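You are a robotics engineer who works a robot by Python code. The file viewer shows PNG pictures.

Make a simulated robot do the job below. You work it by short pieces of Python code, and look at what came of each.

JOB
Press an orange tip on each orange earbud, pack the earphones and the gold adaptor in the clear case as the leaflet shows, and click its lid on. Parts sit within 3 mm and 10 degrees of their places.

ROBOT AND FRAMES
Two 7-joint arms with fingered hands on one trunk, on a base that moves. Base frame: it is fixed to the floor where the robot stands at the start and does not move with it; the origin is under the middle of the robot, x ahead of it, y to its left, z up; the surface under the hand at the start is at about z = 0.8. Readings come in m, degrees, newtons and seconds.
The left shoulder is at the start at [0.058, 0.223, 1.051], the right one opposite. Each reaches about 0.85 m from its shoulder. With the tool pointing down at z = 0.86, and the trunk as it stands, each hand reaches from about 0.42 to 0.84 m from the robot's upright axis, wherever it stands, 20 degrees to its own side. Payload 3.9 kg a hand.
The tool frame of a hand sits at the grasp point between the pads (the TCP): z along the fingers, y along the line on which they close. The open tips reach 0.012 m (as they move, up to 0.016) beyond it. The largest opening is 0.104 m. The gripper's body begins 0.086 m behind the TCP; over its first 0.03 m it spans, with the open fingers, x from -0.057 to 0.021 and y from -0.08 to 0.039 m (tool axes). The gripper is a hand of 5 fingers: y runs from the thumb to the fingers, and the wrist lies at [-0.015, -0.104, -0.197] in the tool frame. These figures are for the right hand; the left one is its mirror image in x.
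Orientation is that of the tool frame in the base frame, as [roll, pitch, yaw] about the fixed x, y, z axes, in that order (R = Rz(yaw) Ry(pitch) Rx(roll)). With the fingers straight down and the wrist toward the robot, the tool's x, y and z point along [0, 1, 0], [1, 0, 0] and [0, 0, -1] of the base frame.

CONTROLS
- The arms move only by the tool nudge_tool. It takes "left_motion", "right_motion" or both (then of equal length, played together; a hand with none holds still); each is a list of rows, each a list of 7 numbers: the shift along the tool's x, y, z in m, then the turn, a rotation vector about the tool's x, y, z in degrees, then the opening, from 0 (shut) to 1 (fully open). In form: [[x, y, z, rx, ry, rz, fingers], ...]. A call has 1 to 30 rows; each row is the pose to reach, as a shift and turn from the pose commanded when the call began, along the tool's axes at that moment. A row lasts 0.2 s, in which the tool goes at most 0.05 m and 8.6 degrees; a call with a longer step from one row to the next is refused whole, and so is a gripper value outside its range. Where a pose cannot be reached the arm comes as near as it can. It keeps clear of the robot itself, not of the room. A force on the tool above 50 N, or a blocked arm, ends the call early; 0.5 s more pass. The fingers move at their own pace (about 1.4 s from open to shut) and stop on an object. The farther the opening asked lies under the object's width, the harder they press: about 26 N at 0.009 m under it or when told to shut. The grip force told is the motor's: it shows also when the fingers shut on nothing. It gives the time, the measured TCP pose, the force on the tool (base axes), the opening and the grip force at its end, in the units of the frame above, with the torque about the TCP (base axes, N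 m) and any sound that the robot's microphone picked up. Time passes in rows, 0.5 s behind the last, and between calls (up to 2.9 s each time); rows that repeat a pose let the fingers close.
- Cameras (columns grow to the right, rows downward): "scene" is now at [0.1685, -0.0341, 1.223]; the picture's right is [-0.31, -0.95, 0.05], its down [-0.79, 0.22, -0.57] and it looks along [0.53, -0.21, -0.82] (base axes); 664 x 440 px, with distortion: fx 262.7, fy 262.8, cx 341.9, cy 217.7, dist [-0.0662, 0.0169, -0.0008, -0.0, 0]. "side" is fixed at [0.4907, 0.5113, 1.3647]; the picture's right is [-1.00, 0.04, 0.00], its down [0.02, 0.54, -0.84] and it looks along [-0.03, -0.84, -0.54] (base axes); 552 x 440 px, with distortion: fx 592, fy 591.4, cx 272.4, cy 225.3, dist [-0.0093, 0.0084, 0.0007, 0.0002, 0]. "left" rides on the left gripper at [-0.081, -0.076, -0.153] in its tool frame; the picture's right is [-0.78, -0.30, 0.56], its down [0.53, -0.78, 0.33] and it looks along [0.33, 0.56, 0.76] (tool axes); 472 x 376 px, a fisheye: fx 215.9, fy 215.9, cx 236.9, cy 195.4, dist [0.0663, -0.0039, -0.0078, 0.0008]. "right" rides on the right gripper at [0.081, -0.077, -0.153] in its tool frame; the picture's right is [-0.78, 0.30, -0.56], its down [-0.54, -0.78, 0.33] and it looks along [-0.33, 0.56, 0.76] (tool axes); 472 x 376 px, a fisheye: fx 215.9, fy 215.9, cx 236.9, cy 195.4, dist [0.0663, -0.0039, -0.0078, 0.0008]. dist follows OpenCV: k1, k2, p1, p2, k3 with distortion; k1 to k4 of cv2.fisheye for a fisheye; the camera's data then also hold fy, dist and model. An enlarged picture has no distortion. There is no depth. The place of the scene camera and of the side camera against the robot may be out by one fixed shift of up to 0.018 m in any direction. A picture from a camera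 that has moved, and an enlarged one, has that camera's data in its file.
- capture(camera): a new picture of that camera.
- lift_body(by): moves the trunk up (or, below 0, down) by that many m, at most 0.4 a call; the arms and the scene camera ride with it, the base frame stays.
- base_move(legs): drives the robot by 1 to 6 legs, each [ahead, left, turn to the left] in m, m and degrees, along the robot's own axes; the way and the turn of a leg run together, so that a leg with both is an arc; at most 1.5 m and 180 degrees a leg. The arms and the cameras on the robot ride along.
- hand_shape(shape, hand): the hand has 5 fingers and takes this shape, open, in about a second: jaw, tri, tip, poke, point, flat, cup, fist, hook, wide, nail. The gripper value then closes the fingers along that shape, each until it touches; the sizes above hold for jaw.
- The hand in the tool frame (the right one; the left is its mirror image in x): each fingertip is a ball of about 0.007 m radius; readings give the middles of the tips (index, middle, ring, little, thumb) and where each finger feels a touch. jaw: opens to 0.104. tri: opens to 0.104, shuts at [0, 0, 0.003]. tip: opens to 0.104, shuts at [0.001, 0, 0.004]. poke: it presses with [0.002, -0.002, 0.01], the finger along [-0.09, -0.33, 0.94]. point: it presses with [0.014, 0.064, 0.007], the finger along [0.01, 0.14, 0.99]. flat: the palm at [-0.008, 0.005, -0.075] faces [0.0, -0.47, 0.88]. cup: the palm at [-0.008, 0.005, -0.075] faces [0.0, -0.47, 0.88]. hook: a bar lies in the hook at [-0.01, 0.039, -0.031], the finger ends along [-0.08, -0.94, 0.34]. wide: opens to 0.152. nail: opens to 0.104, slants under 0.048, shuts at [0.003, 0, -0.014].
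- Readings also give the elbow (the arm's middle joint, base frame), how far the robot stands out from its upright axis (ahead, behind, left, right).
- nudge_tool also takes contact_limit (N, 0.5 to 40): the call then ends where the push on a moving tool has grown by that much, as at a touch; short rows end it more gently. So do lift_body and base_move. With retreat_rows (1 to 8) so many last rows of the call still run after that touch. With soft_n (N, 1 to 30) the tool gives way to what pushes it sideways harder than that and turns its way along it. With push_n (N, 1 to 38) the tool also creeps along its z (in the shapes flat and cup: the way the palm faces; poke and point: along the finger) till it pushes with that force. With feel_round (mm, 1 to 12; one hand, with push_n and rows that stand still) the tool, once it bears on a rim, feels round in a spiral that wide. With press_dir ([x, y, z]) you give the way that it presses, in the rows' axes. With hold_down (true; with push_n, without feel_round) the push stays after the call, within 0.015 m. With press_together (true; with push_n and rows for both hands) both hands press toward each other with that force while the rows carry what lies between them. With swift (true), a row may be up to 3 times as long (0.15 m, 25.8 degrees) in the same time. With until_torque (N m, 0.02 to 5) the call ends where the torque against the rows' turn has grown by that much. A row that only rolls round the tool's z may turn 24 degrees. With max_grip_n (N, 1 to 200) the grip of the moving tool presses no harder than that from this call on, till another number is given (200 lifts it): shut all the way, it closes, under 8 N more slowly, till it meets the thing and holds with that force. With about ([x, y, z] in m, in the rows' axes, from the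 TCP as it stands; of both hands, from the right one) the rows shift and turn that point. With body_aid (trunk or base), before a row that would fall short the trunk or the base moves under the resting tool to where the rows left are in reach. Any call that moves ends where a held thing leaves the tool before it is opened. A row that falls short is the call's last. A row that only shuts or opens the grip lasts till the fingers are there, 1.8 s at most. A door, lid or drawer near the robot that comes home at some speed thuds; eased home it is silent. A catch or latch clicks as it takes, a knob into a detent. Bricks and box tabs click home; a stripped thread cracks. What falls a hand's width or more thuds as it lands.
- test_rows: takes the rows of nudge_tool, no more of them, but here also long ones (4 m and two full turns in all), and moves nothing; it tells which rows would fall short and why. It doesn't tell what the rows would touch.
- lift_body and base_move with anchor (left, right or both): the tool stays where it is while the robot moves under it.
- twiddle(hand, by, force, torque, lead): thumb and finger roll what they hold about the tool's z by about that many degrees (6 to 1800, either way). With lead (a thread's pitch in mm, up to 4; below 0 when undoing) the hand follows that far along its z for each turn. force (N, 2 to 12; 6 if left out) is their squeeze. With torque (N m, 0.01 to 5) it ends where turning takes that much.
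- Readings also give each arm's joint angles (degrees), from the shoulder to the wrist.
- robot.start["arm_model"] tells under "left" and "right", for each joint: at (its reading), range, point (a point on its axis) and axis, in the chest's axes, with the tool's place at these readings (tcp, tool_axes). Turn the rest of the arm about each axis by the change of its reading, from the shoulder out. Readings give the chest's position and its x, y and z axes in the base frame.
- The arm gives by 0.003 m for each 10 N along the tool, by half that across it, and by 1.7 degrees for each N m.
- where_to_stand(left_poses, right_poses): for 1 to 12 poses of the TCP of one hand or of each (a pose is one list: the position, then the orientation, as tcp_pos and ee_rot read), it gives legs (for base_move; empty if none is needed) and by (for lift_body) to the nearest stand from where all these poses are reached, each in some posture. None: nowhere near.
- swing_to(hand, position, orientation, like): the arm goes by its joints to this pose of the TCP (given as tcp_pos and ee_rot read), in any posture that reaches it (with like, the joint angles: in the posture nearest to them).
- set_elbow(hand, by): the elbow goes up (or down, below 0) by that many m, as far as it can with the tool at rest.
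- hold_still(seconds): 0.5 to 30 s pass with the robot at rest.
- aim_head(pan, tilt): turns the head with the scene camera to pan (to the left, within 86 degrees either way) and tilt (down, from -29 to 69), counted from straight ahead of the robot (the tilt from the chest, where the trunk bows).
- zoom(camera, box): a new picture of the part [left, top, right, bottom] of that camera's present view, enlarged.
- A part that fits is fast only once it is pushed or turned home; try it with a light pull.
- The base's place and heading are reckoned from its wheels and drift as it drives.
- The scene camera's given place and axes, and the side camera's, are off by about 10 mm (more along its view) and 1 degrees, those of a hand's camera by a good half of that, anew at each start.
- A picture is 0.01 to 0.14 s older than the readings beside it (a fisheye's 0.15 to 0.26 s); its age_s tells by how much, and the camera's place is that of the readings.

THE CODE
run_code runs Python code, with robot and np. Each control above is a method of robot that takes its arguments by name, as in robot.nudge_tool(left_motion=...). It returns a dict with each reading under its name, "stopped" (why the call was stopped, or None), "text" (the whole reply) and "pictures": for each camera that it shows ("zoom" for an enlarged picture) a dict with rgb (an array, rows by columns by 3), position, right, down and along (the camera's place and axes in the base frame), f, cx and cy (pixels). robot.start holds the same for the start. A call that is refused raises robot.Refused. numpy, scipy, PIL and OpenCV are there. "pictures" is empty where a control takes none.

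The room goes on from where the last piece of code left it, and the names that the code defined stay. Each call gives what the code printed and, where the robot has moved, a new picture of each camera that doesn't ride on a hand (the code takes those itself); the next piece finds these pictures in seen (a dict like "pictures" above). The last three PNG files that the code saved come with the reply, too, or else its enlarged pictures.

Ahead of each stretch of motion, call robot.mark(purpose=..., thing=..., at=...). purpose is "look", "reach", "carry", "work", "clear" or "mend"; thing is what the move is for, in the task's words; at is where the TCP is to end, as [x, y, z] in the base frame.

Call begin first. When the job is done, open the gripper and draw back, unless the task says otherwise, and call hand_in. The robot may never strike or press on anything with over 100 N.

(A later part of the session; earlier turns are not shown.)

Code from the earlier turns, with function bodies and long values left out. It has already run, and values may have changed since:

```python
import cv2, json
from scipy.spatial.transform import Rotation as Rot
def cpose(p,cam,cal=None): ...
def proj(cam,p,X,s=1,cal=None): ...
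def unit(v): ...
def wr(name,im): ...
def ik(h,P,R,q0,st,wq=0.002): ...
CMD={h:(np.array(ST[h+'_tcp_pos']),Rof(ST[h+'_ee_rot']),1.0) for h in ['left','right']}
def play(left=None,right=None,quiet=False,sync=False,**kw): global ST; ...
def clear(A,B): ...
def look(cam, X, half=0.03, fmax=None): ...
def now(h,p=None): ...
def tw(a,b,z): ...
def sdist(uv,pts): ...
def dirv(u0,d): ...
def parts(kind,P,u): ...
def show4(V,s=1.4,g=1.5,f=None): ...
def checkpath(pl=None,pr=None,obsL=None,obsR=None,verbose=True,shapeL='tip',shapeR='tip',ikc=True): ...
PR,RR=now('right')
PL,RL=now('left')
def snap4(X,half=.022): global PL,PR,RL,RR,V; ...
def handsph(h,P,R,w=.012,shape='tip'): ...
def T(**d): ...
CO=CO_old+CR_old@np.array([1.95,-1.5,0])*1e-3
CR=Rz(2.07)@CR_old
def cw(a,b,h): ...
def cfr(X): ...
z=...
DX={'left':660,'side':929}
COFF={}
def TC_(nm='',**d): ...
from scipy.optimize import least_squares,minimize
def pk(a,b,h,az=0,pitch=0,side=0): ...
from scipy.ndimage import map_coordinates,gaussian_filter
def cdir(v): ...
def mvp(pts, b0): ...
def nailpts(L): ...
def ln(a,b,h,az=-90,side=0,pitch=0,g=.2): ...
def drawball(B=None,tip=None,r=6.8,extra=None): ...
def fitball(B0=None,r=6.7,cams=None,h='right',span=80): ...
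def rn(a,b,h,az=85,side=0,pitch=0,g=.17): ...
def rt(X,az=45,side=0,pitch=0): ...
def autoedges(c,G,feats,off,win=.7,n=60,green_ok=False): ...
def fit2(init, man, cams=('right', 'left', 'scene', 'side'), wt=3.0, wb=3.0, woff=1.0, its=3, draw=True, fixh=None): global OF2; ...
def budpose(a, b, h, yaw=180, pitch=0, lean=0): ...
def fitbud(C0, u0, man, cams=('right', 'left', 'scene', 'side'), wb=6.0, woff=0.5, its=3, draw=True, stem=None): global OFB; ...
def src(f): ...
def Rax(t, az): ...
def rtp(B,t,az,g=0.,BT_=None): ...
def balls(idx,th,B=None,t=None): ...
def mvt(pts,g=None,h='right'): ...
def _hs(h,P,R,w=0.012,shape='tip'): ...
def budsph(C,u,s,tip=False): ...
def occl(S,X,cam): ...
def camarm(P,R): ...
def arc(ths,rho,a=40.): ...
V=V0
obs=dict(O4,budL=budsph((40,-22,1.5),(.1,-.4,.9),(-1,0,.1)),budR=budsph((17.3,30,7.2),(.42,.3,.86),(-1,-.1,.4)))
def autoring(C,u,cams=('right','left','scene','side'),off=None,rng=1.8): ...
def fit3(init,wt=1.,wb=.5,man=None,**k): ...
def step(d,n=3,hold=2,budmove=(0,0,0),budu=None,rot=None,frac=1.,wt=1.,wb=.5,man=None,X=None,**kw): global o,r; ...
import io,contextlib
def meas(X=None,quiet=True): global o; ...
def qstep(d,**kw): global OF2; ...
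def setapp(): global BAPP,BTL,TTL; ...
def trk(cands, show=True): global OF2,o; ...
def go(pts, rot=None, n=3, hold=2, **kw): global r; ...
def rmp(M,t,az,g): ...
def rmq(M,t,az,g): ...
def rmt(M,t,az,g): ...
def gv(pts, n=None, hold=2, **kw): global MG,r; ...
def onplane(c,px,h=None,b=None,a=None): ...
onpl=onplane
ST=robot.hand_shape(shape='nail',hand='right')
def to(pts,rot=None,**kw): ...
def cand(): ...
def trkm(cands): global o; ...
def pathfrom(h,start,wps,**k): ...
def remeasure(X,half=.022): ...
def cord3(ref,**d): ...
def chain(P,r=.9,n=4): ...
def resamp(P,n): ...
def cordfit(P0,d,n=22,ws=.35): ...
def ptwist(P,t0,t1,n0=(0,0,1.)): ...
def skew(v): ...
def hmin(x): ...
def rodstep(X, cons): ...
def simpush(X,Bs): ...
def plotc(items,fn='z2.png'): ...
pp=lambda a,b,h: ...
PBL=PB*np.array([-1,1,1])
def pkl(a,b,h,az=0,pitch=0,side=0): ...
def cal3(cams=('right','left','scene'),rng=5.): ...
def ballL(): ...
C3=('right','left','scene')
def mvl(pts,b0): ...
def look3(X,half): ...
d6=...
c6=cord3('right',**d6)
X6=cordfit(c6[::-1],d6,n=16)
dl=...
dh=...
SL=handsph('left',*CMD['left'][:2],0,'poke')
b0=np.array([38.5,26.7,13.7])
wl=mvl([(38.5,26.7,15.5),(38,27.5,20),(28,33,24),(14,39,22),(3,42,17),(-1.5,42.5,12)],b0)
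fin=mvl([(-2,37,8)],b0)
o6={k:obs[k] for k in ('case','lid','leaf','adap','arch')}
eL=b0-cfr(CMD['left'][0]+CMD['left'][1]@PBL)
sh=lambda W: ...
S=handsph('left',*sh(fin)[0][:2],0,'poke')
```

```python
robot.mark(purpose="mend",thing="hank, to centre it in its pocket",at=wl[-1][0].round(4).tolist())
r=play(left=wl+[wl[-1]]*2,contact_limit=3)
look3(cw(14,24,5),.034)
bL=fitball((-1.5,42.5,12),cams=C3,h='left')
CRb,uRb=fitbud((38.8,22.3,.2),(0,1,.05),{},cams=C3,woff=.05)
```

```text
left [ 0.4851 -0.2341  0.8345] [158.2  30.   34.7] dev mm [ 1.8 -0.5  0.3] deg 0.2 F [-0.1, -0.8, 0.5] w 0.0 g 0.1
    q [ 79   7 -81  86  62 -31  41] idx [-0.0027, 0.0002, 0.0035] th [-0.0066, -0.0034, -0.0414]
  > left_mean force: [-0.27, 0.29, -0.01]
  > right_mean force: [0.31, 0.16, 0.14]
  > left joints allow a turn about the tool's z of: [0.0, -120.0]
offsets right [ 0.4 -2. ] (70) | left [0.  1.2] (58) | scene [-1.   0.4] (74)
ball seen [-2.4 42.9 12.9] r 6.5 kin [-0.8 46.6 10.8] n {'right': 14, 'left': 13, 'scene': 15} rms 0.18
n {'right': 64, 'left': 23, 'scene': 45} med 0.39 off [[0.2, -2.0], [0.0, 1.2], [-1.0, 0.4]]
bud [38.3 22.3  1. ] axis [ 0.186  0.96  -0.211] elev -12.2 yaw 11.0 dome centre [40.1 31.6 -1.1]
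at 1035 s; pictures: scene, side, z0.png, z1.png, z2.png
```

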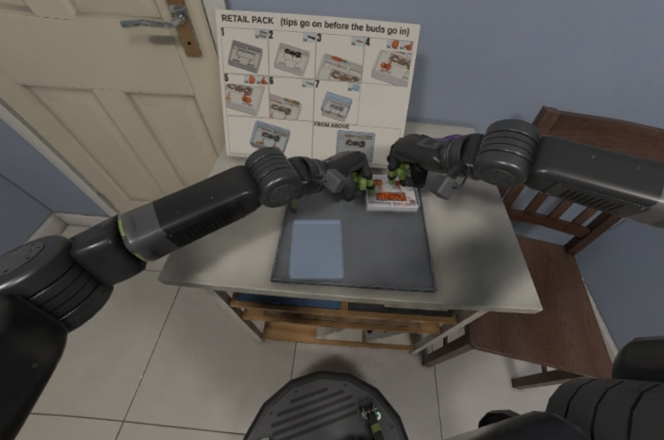

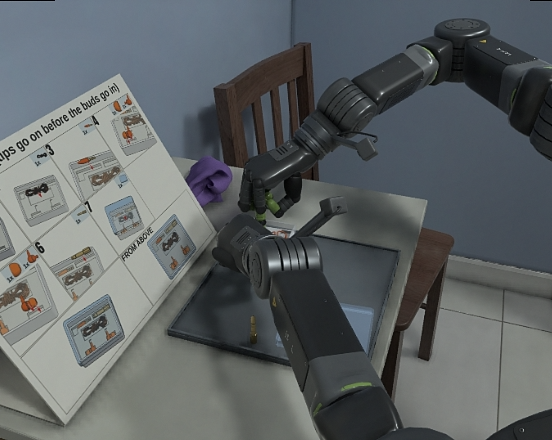

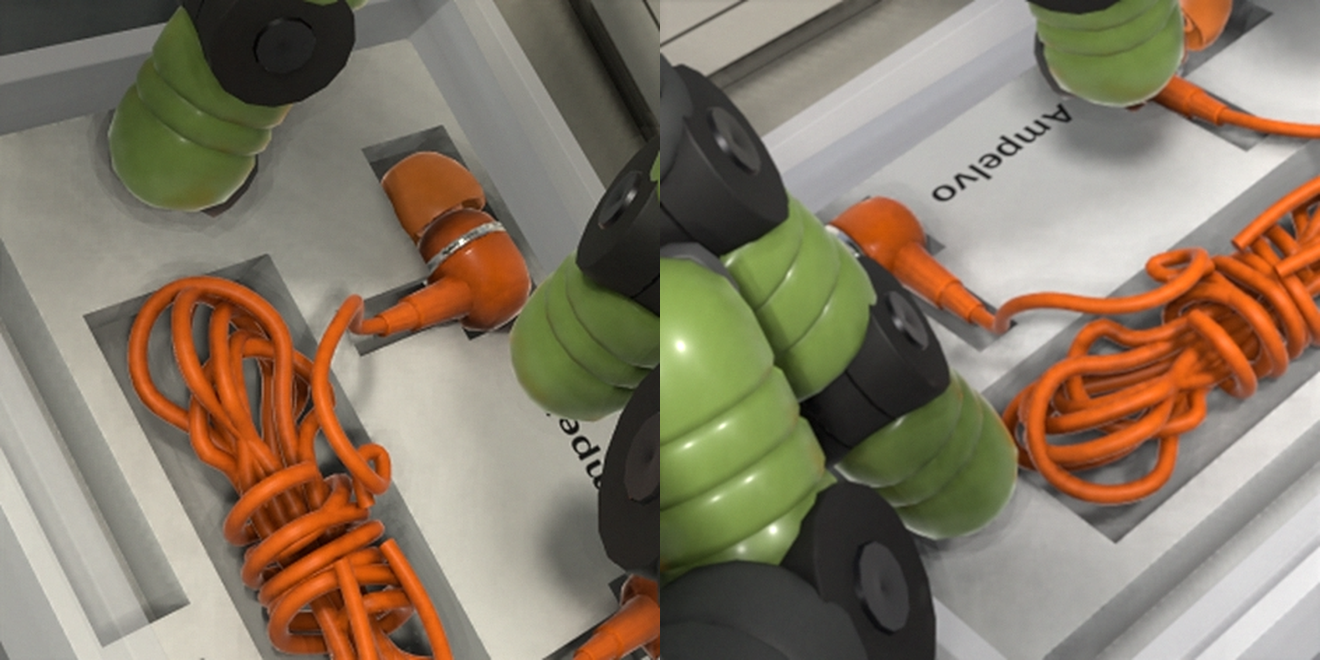

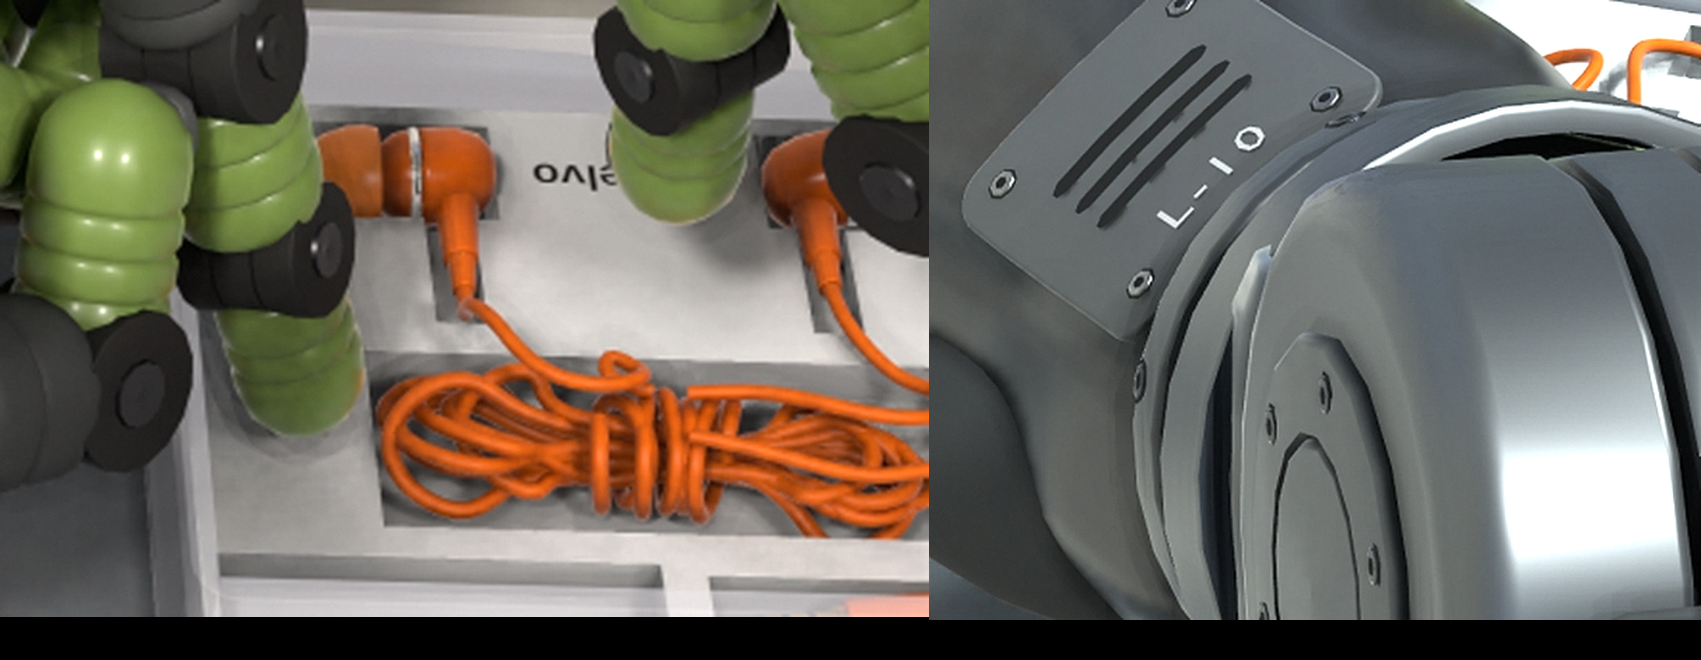

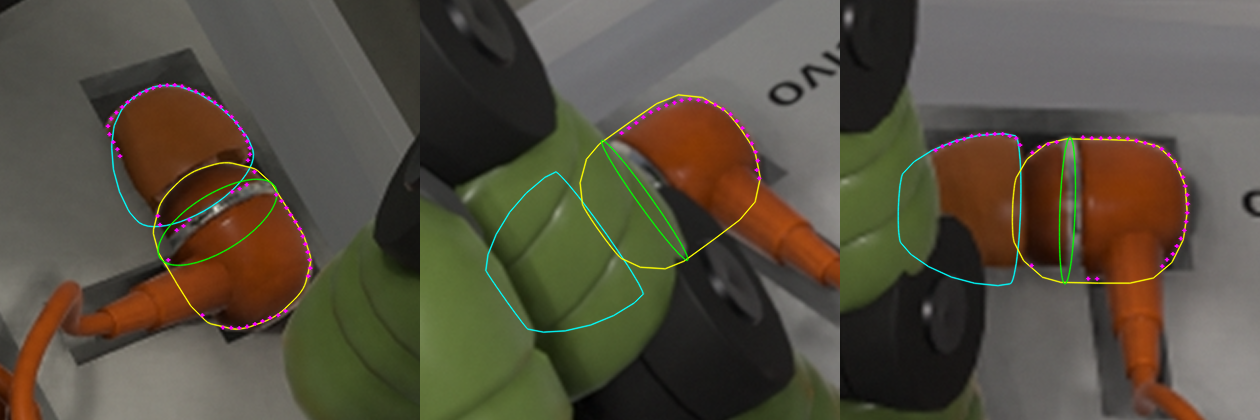

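```python
def roots(**d): 
    return None
wl=mvl([(-2,41.5,10),(-1.8,40,8.4),(-1.7,38.5,8.3),(-1.7,37,8.3)],bL)
r=play(left=wl+[wl[-1]]*2,contact_limit=2.2)
look3(cw(4,14,5),.034)
bL=fitball((-1.7,37,8.3),cams=C3,h='left')
```

```text
left [ 0.4852 -0.2391  0.8288] [158.3  30.   34.6] dev mm [ 3.   0.3 -0.9] deg 0.3 F [0.7, -0.4, -0.4] w 0.0 g 0.0
    q [ 78   6 -81  85  62 -31  41] idx [-0.0037, 0.0002, 0.0036] th [-0.0066, -0.0034, -0.0414]
  > left_mean force: [0.51, 0.02, 0.18]
  > right_mean force: [-0.14, 0.15, 0.25]
  > left joints allow a turn about the tool's z of: [0.0, -110.0]
offsets right [ 0.4 -1.8] (64) | left [1.2 2. ] (48) | scene [-0.4  0.4] (74)
ball seen [-1.9 37.7  8. ] r 6.7 kin [-1.3 41.3  5.4] n {'right': 18, 'left': 9, 'scene': 6} rms 0.13
at 1037 s; pictures: scene, side, z0.png, z1.png
```

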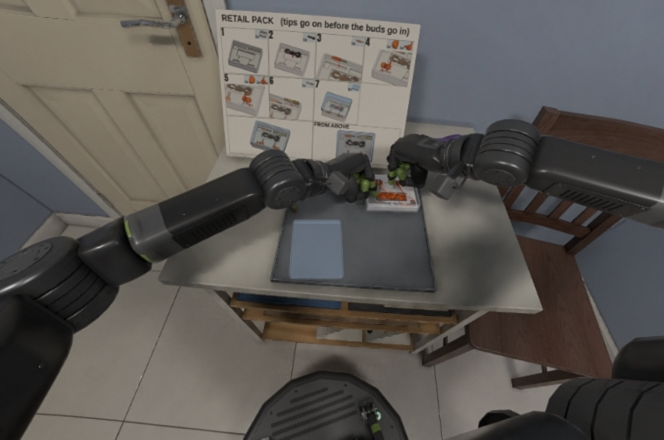

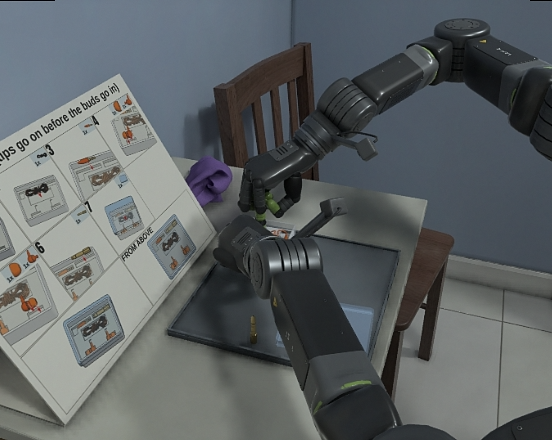

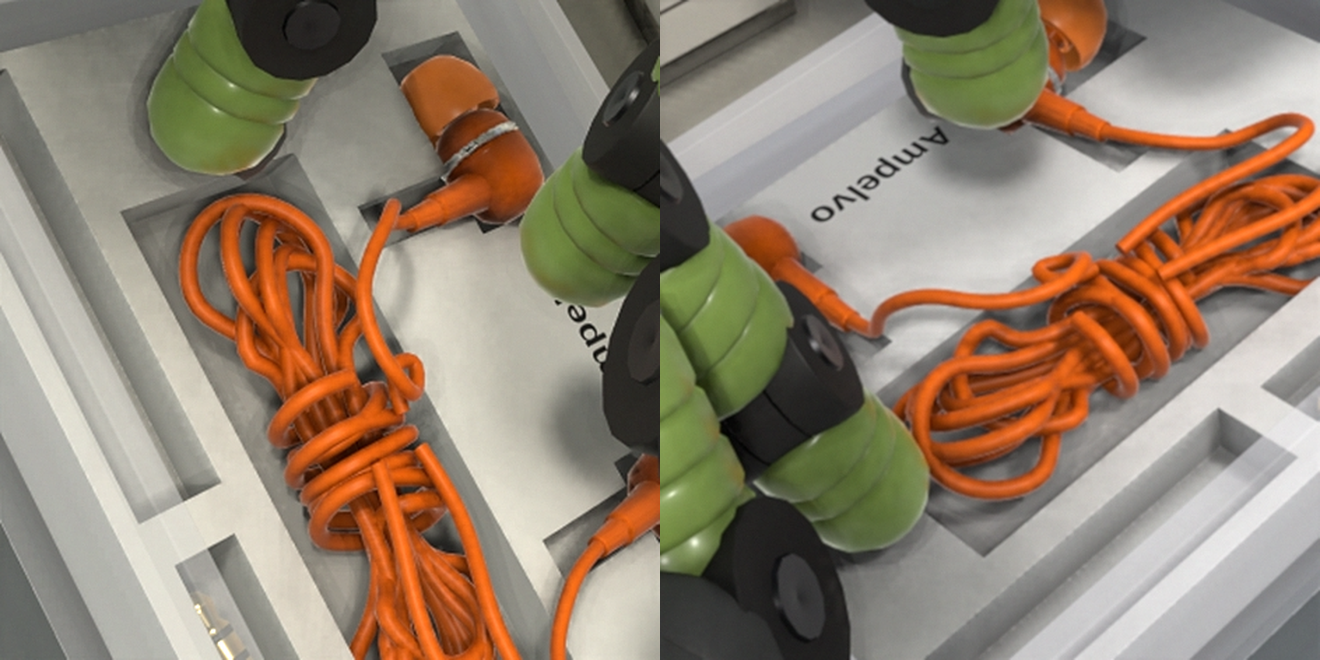

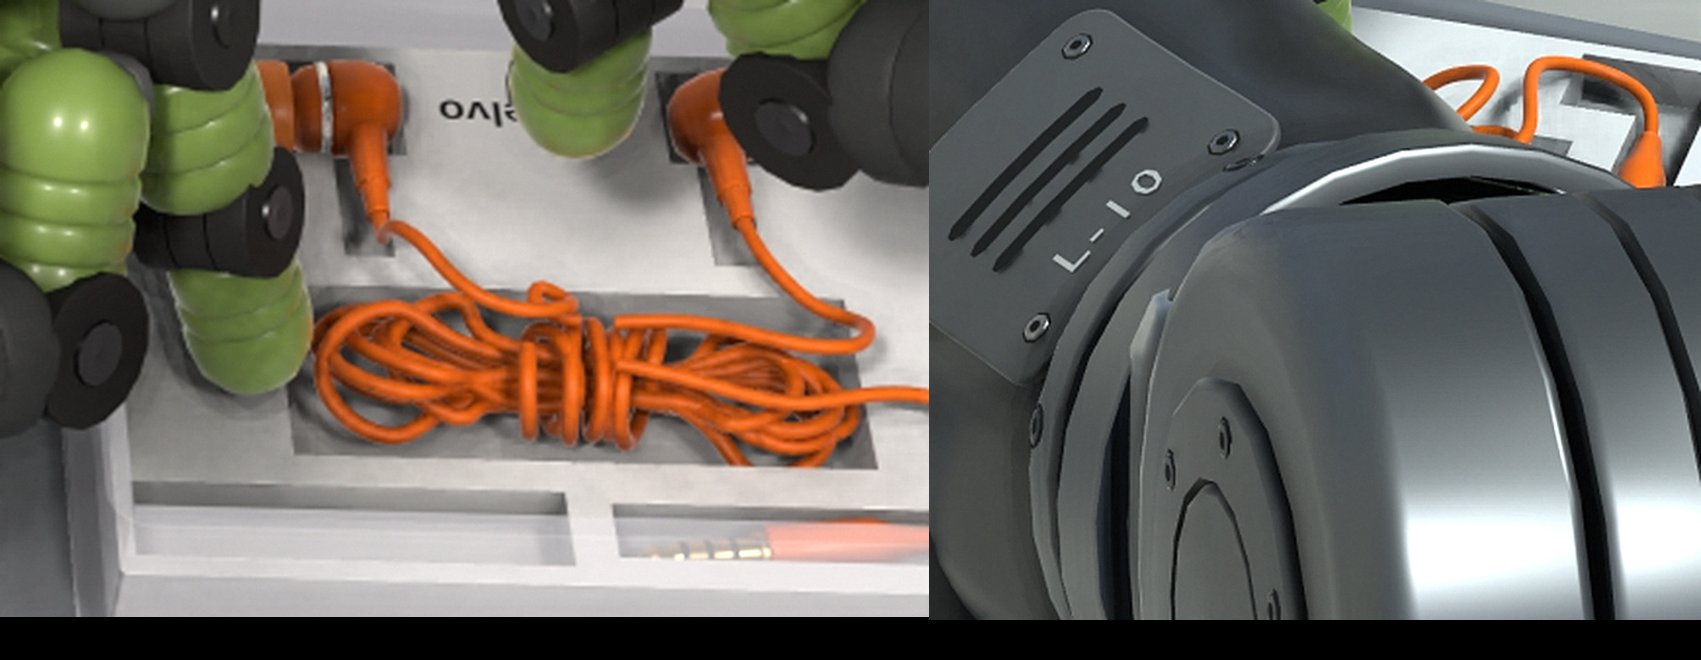

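```python
rootL=TC_('L root (centred: 3,-3.3)',right=(423,449),left=(1123,246),scene=(616,323));rootP=TC_('plug root',right=(379,465),left=(1162,273),scene=(617,366))
for nm,px in (('+b end',(313,345)),('-b end',(863,410))): print(nm,[onpl('scene',px,h=h) for h in (0,3)])
```

```text
L root (centred: 3,-3.3) [ 2.2 -3.8  6.7] [-0.1 -0.  -0.   0.1  0.1 -0.1]
plug root [-4.1 -3.1  6.9] [-0.2  0.  -0.   0.1  0.2 -0.2]
+b end [array([ 3.5, 29. ,  0. ]), array([ 0.8, 29.8,  3. ])]
-b end [array([ -4. , -32.2,   0. ]), array([ -6.5, -31. ,   3. ])]
at 1037 s; pictures: none, as the robot has not moved
```

```python
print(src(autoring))
def rayof(c,q,off,sc):
    p=V[c];q=np.array(q)-off*sc
    d=np.array(p['along'])+(q[0]-p['cx'])/p['f']*np.array(p['right'])+(q[1]-p['cy'])/p['f']*np.array(p['down']);return cfr(np.array(p['position'])),unit(d@CR)
def visible(c,pts,off,sc,C,u):
    keep=[];Cc=cfr(C);uc=u@CR;sg=np.sign(Cc[1])
    for q in pts:
        O,d=rayof(c,q,off,sc);X=O-d*O[2]/d[2];inside=33.7<X[0]<46.4 and 16.2<sg*X[1]<40.1
        s=np.linspace(-6,15,22);A=Cc+np.outer(s,uc);t=(A-O)@d;k=np.linalg.norm(O+np.outer(t,d)-A,axis=1).argmin()
        keep.append(inside or (O+t[k]*d)[2]>1.5)
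    return np.array(keep,bool)
def fitbud2(C0,u0,cams=('right','left','scene','side'),stem=None,hole=None,its=4,draw=True,woff=.1):
    C0=cw(*C0);u0=cdir(u0);o0=np.array([COFF[c] for c in cams],float);sc={c:V[c]['f']/np.linalg.norm(CO-V[c]['position'])*1e-3 for c in cams}
    def geo(x):
        C=C0+x[:3]*1e-3;u=dirv(u0,x[3:5]*.02);B=C+u*.0070
        G={f:C+(np.array(v).reshape(-1,3)-C)*.985 for f,v in parts('bud',C,u).items()};G.update({f:B+(np.array(v).reshape(-1,3)-B)*.993 for f,v in parts('tip',B,u).items()})
        return C,u,G,x[5:].reshape(-1,2)+o0
    raw=lambda c,v:(np.array(v,float)-[DX.get(c,0),0])/1.4
    x=np.zeros(5+2*len(cams))
    for it in range(its):
        C,u,G,off=geo(x);A={}
        for ci,c in enumerate(cams):
            D=autoedges(c,G,['sil','body'],off[ci],win=1.1 if it<2 else .6);A[c]={f:p[visible(c,p,off[ci],sc[c],C,u)] for f,p in D.items()};A[c]={f:p for f,p in A[c].items() if len(p)}
            # chrome ring: grey pixels near the model ring's visible arc
            rgb=V[c]['rgb'].astype(float);sat=gaussian_filter((rgb[...,0]-rgb[...,2])/(rgb[...,0]+15),.7);W=G['ring'];pts=[]
            for X in W:
                n=unit(X-W.mean(0));v=unit(V[c]['position']-X)
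                if n@v<.45 or cfr(X)[2]<1.5: continue
                s=np.arange(-1.8,1.81,.05);uv=proj(c,V[c],X+np.outer(s,u)*1e-3)+off[ci]*sc[c];g=map_coordinates(sat,uv[:,::-1].T,order=1,mode='nearest');gr=map_coordinates(rgb[...,1]-rgb[...,0],uv[:,::-1].T,order=1,mode='nearest')
                if g[:4].min()<.55 or g[-4:].min()<.55 or g.min()>.4 or gr.max()>15: continue
                w=np.clip(.55-g,0,None);pts.append((uv*w[:,None]).sum(0)/w.sum())
            if len(pts)>2: A[c]['ring']=np.array(pts)
        def res(x):
            C,u,G,off=geo(x);e=[]
            for ci,c in enumerate(cams):
                for f,pts in A[c].items(): e+=list(sdist(proj(c,V[c],G[f])+off[ci]*sc[c],pts)/sc[c]/(.1 if f=='ring' else .22))
                if hole and c in hole: e+=list((proj(c,V[c],G['hole'])[0]+off[ci]*sc[c]-raw(c,hole[c]))/sc[c]/.15)
            return np.r_[e,x[5:]/np.repeat([woff*(3 if c=='right' else 1) for c in cams],2),x[3:5]/8,x[:3]/5]
        sol=least_squares(res,x,loss='cauchy');x=sol.x
    C,u,G,off=geo(x);OFB={c:off[i] for i,c in enumerate(cams)};uc=u@CR
    print('n',{c:(sum(len(v) for f,v in d.items() if f!='ring'),len(d.get('ring',[]))) for c,d in A.items()},'med %.2f'%np.median(abs(sol.fun)))
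    print('bud',cfr(C),'elev %.1f yaw %.1f'%(np.degrees(np.arcsin(uc[2])),np.degrees(np.arctan2(uc[0],abs(uc[1])))),'dome centre',cfr(C+u*.0097))
    if stem:
        keep=dict(COFF);COFF.update(OFB);Se=TC_('stem end',**stem);COFF.update(keep);s=Se-C;s=unit(s-u*(s@u))@CR
        sg=np.sign(uc[1]);Rn=np.c_[[-1,0,0],[0,sg,0]];Rn=np.c_[Rn,np.cross(Rn[:,0],Rn[:,1])];Ra=np.c_[s,uc,np.cross(s,uc)]
        print('stem elev %.1f'%np.degrees(np.arcsin(s[2])),'total angle off %.1f'%np.degrees(Rot.from_matrix(Ra@Rn.T).magnitude()))
    if draw:
        ims=[]
        for c in cams:
            p=V[c];z=2.2/(sc[c]/6);cx,cy=proj(c,p,(C+u*.004)[None])[0]+OFB[c]*sc[c];W_,H_=420,420
            Mx=np.array([[z,0,W_/2-cx*z],[0,z,H_/2-cy*z]]);im=cv2.warpAffine(p['rgb'],Mx,(W_,H_),flags=cv2.INTER_CUBIC);f2=lambda uv:np.round((uv*z+Mx[:,2])*8).astype(np.int32)
            for f,col in (('sil',(0,255,255)),('body',(255,255,0)),('ring',(0,255,0))): cv2.polylines(im,[f2(cv2.convexHull((proj(c,p,G[f])+OFB[c]*sc[c]).astype(np.float32))[:,0])],True,col,1,cv2.LINE_AA,3)
            for f,pts in A.get(c,{}).items():
                for q in f2(pts): cv2.circle(im,(int(q[0]),int(q[1])),12,(255,0,255) if f!='ring' else (0,0,255),-1,cv2.LINE_AA,3)
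            ims.append(im)
        wr('z2.png',np.hstack(ims))
    return C,u
wl=mvl([(-1.9,39.5,9.5),(0,41,16),(12,37,24),(28,30,26),(38.5,25,24)],bL)
robot.mark(purpose="reach",thing="right earbud",at=wl[-1][0].round(4).tolist())
r=play(left=wl+[wl[-1]]*2,contact_limit=3)
look3(cw(32,23,6),.024)
bL=fitball((38.5,25,24),cams=C3,h='left')
CRb,uRb=fitbud2((38.8,22.3,.8),(0,1,-.08),cams=C3)
```

```text
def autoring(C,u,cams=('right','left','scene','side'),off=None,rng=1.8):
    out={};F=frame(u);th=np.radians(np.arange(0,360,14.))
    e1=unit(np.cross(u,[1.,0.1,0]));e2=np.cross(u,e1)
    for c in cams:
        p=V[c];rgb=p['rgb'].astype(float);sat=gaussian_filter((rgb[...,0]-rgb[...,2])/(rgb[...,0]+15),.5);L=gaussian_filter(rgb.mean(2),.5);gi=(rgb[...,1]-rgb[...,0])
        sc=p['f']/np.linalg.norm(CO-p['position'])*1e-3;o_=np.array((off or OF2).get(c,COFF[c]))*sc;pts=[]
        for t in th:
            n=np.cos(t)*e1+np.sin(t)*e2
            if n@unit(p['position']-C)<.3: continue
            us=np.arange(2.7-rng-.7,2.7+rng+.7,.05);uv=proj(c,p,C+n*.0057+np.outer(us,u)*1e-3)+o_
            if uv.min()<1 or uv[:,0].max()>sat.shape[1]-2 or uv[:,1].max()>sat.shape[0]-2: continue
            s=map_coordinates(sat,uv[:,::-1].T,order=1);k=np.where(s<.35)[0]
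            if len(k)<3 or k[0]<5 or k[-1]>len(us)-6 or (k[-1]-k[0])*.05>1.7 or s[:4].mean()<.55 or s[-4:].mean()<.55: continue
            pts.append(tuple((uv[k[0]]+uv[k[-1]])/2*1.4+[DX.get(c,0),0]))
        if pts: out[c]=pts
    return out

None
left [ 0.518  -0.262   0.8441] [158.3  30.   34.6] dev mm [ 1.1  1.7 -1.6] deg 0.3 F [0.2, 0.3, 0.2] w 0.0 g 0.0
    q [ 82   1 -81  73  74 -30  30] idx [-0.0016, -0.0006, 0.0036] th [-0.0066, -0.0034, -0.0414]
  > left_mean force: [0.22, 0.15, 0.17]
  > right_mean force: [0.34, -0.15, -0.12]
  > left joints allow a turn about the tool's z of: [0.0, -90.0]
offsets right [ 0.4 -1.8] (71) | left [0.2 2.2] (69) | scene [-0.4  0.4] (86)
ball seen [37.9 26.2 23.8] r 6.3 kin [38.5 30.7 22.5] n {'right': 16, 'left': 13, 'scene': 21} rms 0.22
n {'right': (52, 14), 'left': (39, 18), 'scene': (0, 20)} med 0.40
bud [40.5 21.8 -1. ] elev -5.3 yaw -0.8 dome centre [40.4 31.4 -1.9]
at 1039 s; pictures: scene, side, z0.png, z1.png, z2.png
```

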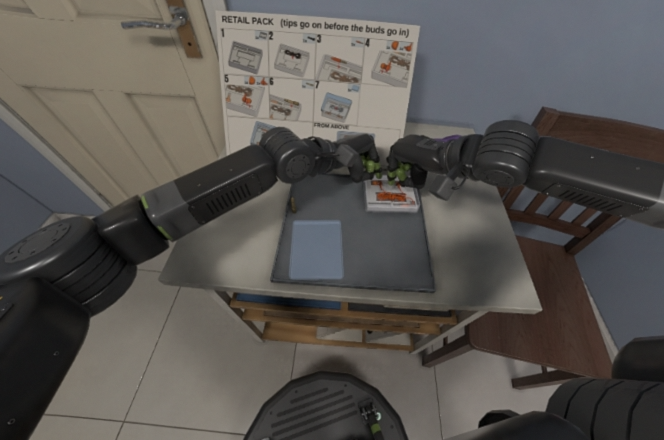

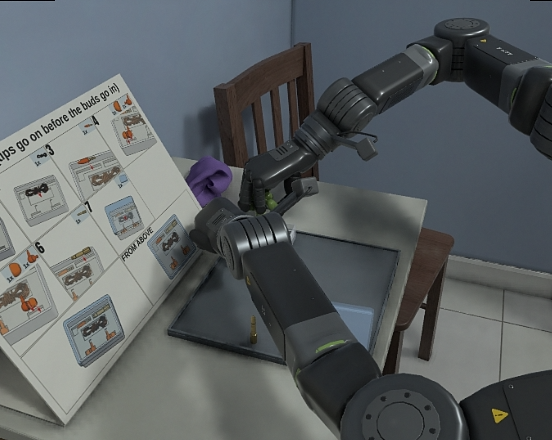

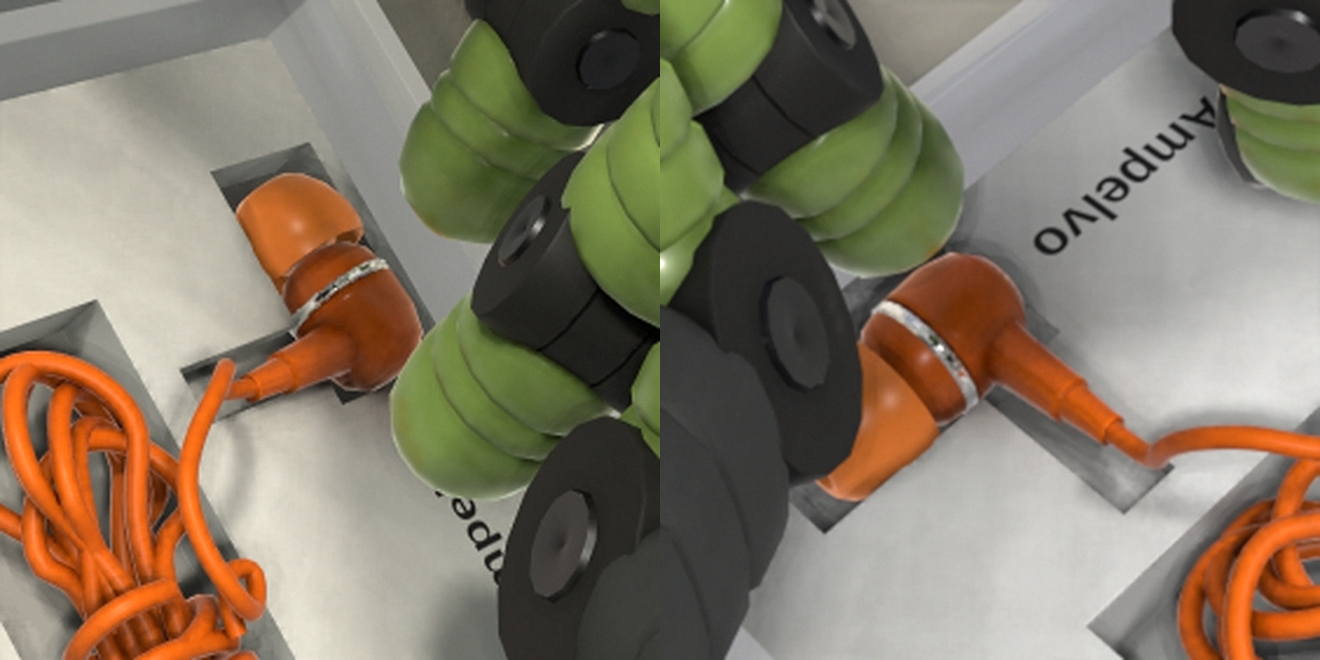

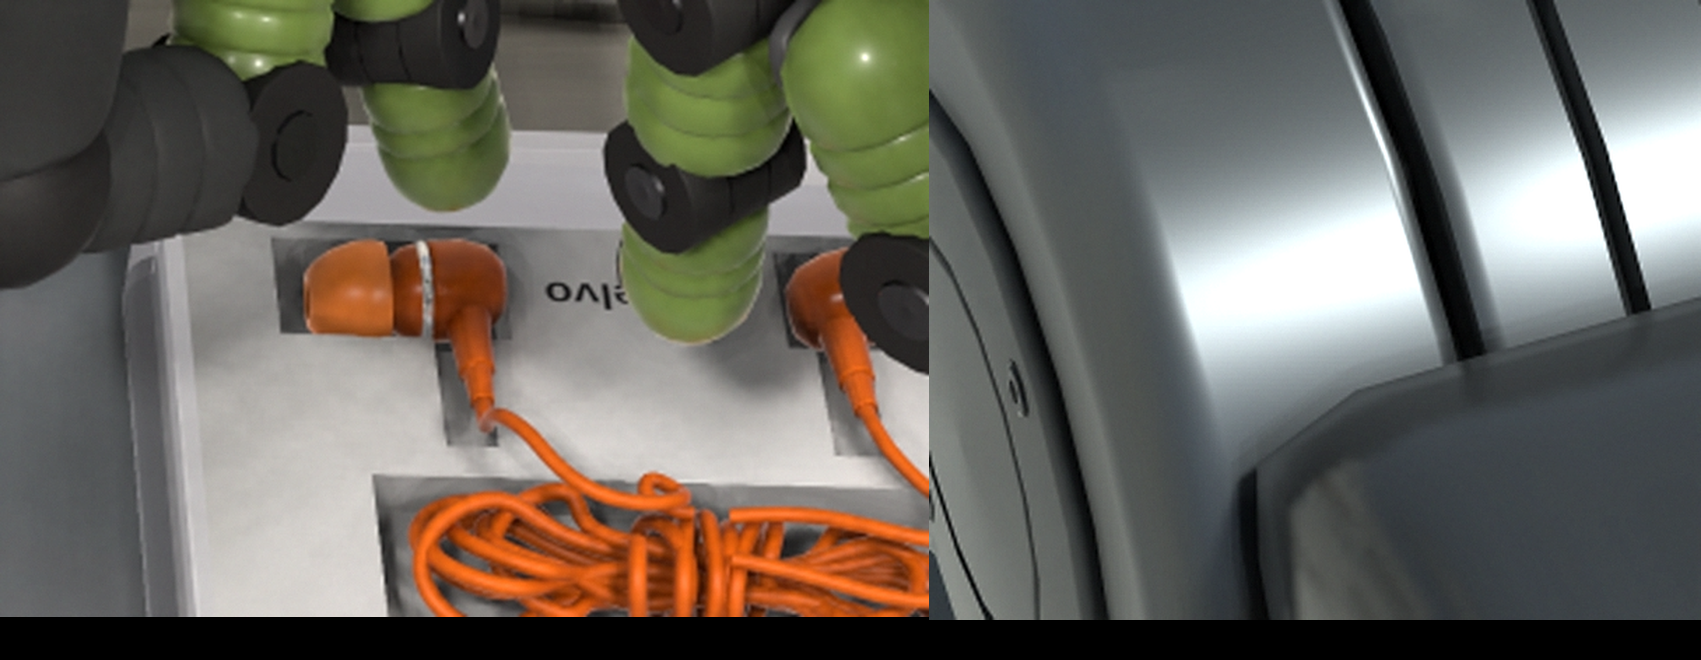

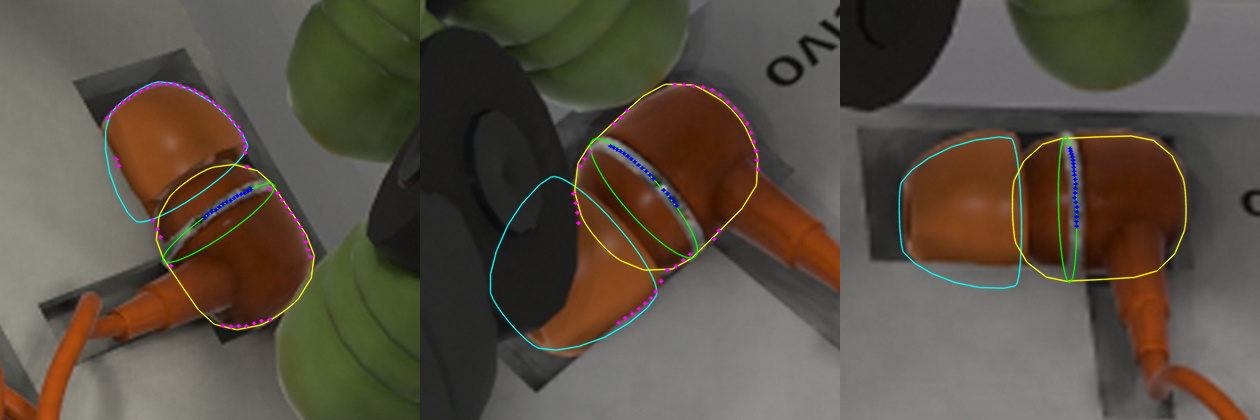

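```python
c='scene';p=V[c];print({k:(np.round(v,3) if k!='rgb' else v.shape) for k,v in p.items() if k in('position','along','right','down','f','cx','cy','rgb')});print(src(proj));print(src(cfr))
sc_=p['f']/np.linalg.norm(CO-p['position'])*1e-3
X=cw(40,25,3);q=proj(c,p,X[None])[0];O,d=rayof(c,q,np.zeros(2),sc_);print(O,d,O-d*(O[2]-3)/d[2])
TC_('stem end',right=(241,388),left=(1110,430),scene=(484,403));TC_('stem step',right=(281,372),left=(1071,397),scene=(478,366))
```

```text
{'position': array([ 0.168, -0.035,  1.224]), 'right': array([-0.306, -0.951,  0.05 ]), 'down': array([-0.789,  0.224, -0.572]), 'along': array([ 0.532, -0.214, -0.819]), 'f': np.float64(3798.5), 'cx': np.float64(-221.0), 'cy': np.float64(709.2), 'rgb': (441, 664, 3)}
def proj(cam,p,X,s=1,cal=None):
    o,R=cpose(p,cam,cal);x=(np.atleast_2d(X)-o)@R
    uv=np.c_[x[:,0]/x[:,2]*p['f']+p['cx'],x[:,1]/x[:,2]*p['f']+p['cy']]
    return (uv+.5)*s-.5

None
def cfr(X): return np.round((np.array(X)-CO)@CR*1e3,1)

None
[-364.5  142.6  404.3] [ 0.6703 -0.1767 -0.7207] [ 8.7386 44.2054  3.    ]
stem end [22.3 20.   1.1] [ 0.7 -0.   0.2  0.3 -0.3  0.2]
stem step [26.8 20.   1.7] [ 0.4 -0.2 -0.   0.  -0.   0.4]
at 1039 s; pictures: none, as the robot has not moved
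```

```python
def rayof(c,q,off,sc):
    p=V[c];q=np.array(q)-off*sc;o_,R=cpose(p,c,None)
    d=R@np.array([(q[0]-p['cx'])/p['f'],(q[1]-p['cy'])/p['f'],1.]);return (o_-CO)@CR*1e3,unit(d@CR)
CRb,uRb=fitbud2((39.3,22.3,.5),(0,1,-.06),cams=C3,stem=dict(right=(241,388),left=(1110,430),scene=(484,403)),woff=.05)
```

```text
n {'right': (42, 20), 'left': (28, 24), 'scene': (53, 24)} med 0.39
bud [39.5 22.2  0.6] elev -5.7 yaw -1.0 dome centre [39.3 31.8 -0.3]
stem end [22.3 20.   1.1] [ 0.7 -0.   0.3  0.3 -0.3  0.1]
stem elev 1.0 total angle off 5.9
at 1039 s; pictures: z2.png
```

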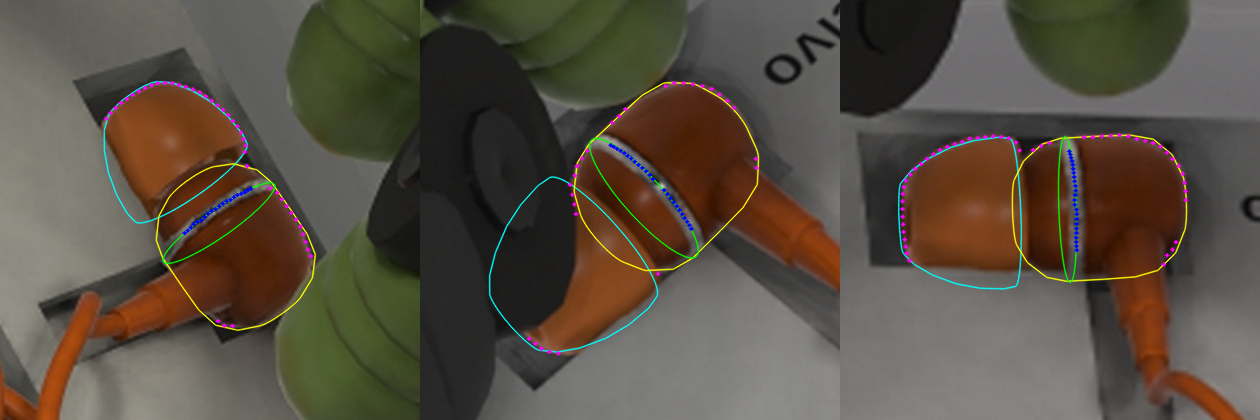

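```python
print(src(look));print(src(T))
A0=tw(-4,75,0);A0[2]=.83
with contextlib.redirect_stdout(io.StringIO()): snap4(A0,.032)
z=robot.zoom(camera='scene',box=[325,120,390,170]);wr('z2.png',cv2.resize(z['pictures']['zoom']['rgb'],None,fx=1.6,fy=1.6,interpolation=cv2.INTER_CUBIC))
```

```text
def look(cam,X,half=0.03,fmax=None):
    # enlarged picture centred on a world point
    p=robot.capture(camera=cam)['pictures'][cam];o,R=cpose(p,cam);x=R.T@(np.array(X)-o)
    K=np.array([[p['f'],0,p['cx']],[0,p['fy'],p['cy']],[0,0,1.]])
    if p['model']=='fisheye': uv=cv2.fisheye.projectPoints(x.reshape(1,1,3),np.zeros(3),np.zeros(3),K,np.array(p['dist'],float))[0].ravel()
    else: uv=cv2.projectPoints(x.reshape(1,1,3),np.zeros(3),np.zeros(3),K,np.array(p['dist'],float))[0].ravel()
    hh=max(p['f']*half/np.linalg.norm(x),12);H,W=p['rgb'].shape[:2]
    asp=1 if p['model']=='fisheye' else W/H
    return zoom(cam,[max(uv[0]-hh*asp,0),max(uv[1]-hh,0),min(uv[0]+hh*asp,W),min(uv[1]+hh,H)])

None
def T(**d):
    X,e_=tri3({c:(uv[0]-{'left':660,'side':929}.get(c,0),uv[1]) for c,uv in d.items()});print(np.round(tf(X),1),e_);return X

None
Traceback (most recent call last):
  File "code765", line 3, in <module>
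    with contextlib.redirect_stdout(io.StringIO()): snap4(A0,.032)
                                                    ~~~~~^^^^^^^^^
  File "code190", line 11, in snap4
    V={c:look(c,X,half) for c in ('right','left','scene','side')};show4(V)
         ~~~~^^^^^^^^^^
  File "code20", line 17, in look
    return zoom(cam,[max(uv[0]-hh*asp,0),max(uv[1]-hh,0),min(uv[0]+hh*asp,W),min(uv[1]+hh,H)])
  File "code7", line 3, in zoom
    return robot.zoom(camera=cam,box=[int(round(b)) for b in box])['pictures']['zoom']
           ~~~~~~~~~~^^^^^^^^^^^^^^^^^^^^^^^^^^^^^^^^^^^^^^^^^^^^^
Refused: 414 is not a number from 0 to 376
at 1039 s; pictures: 6050_zoom.png
```

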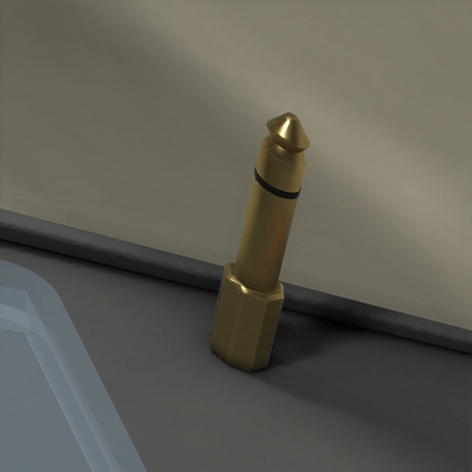

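```python
def snapx(X,half):
    global V,PR,RR,PL,RL
    PR,RR=now('right');PL,RL=now('left');W={}
    for c in ('right','left','scene','side'):
        try: W[c]=look(c,X,half)
        except Exception as e: W[c]=robot.zoom(camera=c,box=[48,0,424,376])['pictures']['zoom'];print(c,'does not see it')
    V=W;show4(V)
snapx(A0,.032)
z=robot.zoom(camera='side',box=[55,285,135,375]);z2=robot.zoom(camera='side',box=[0,215,110,320])
a=z['pictures']['zoom']['rgb'];b=z2['pictures']['zoom']['rgb'];H=700
wr('z2.png',np.hstack([cv2.resize(x,(int(x.shape[1]*H/x.shape[0]),H),interpolation=cv2.INTER_CUBIC) for x in (a,b)]))
```

```text
left does not see it
[('right', 660), ('left', 660), ('scene', 929), ('side', 772)]
at 1039 s; pictures: z0.png, z1.png, z2.png
```

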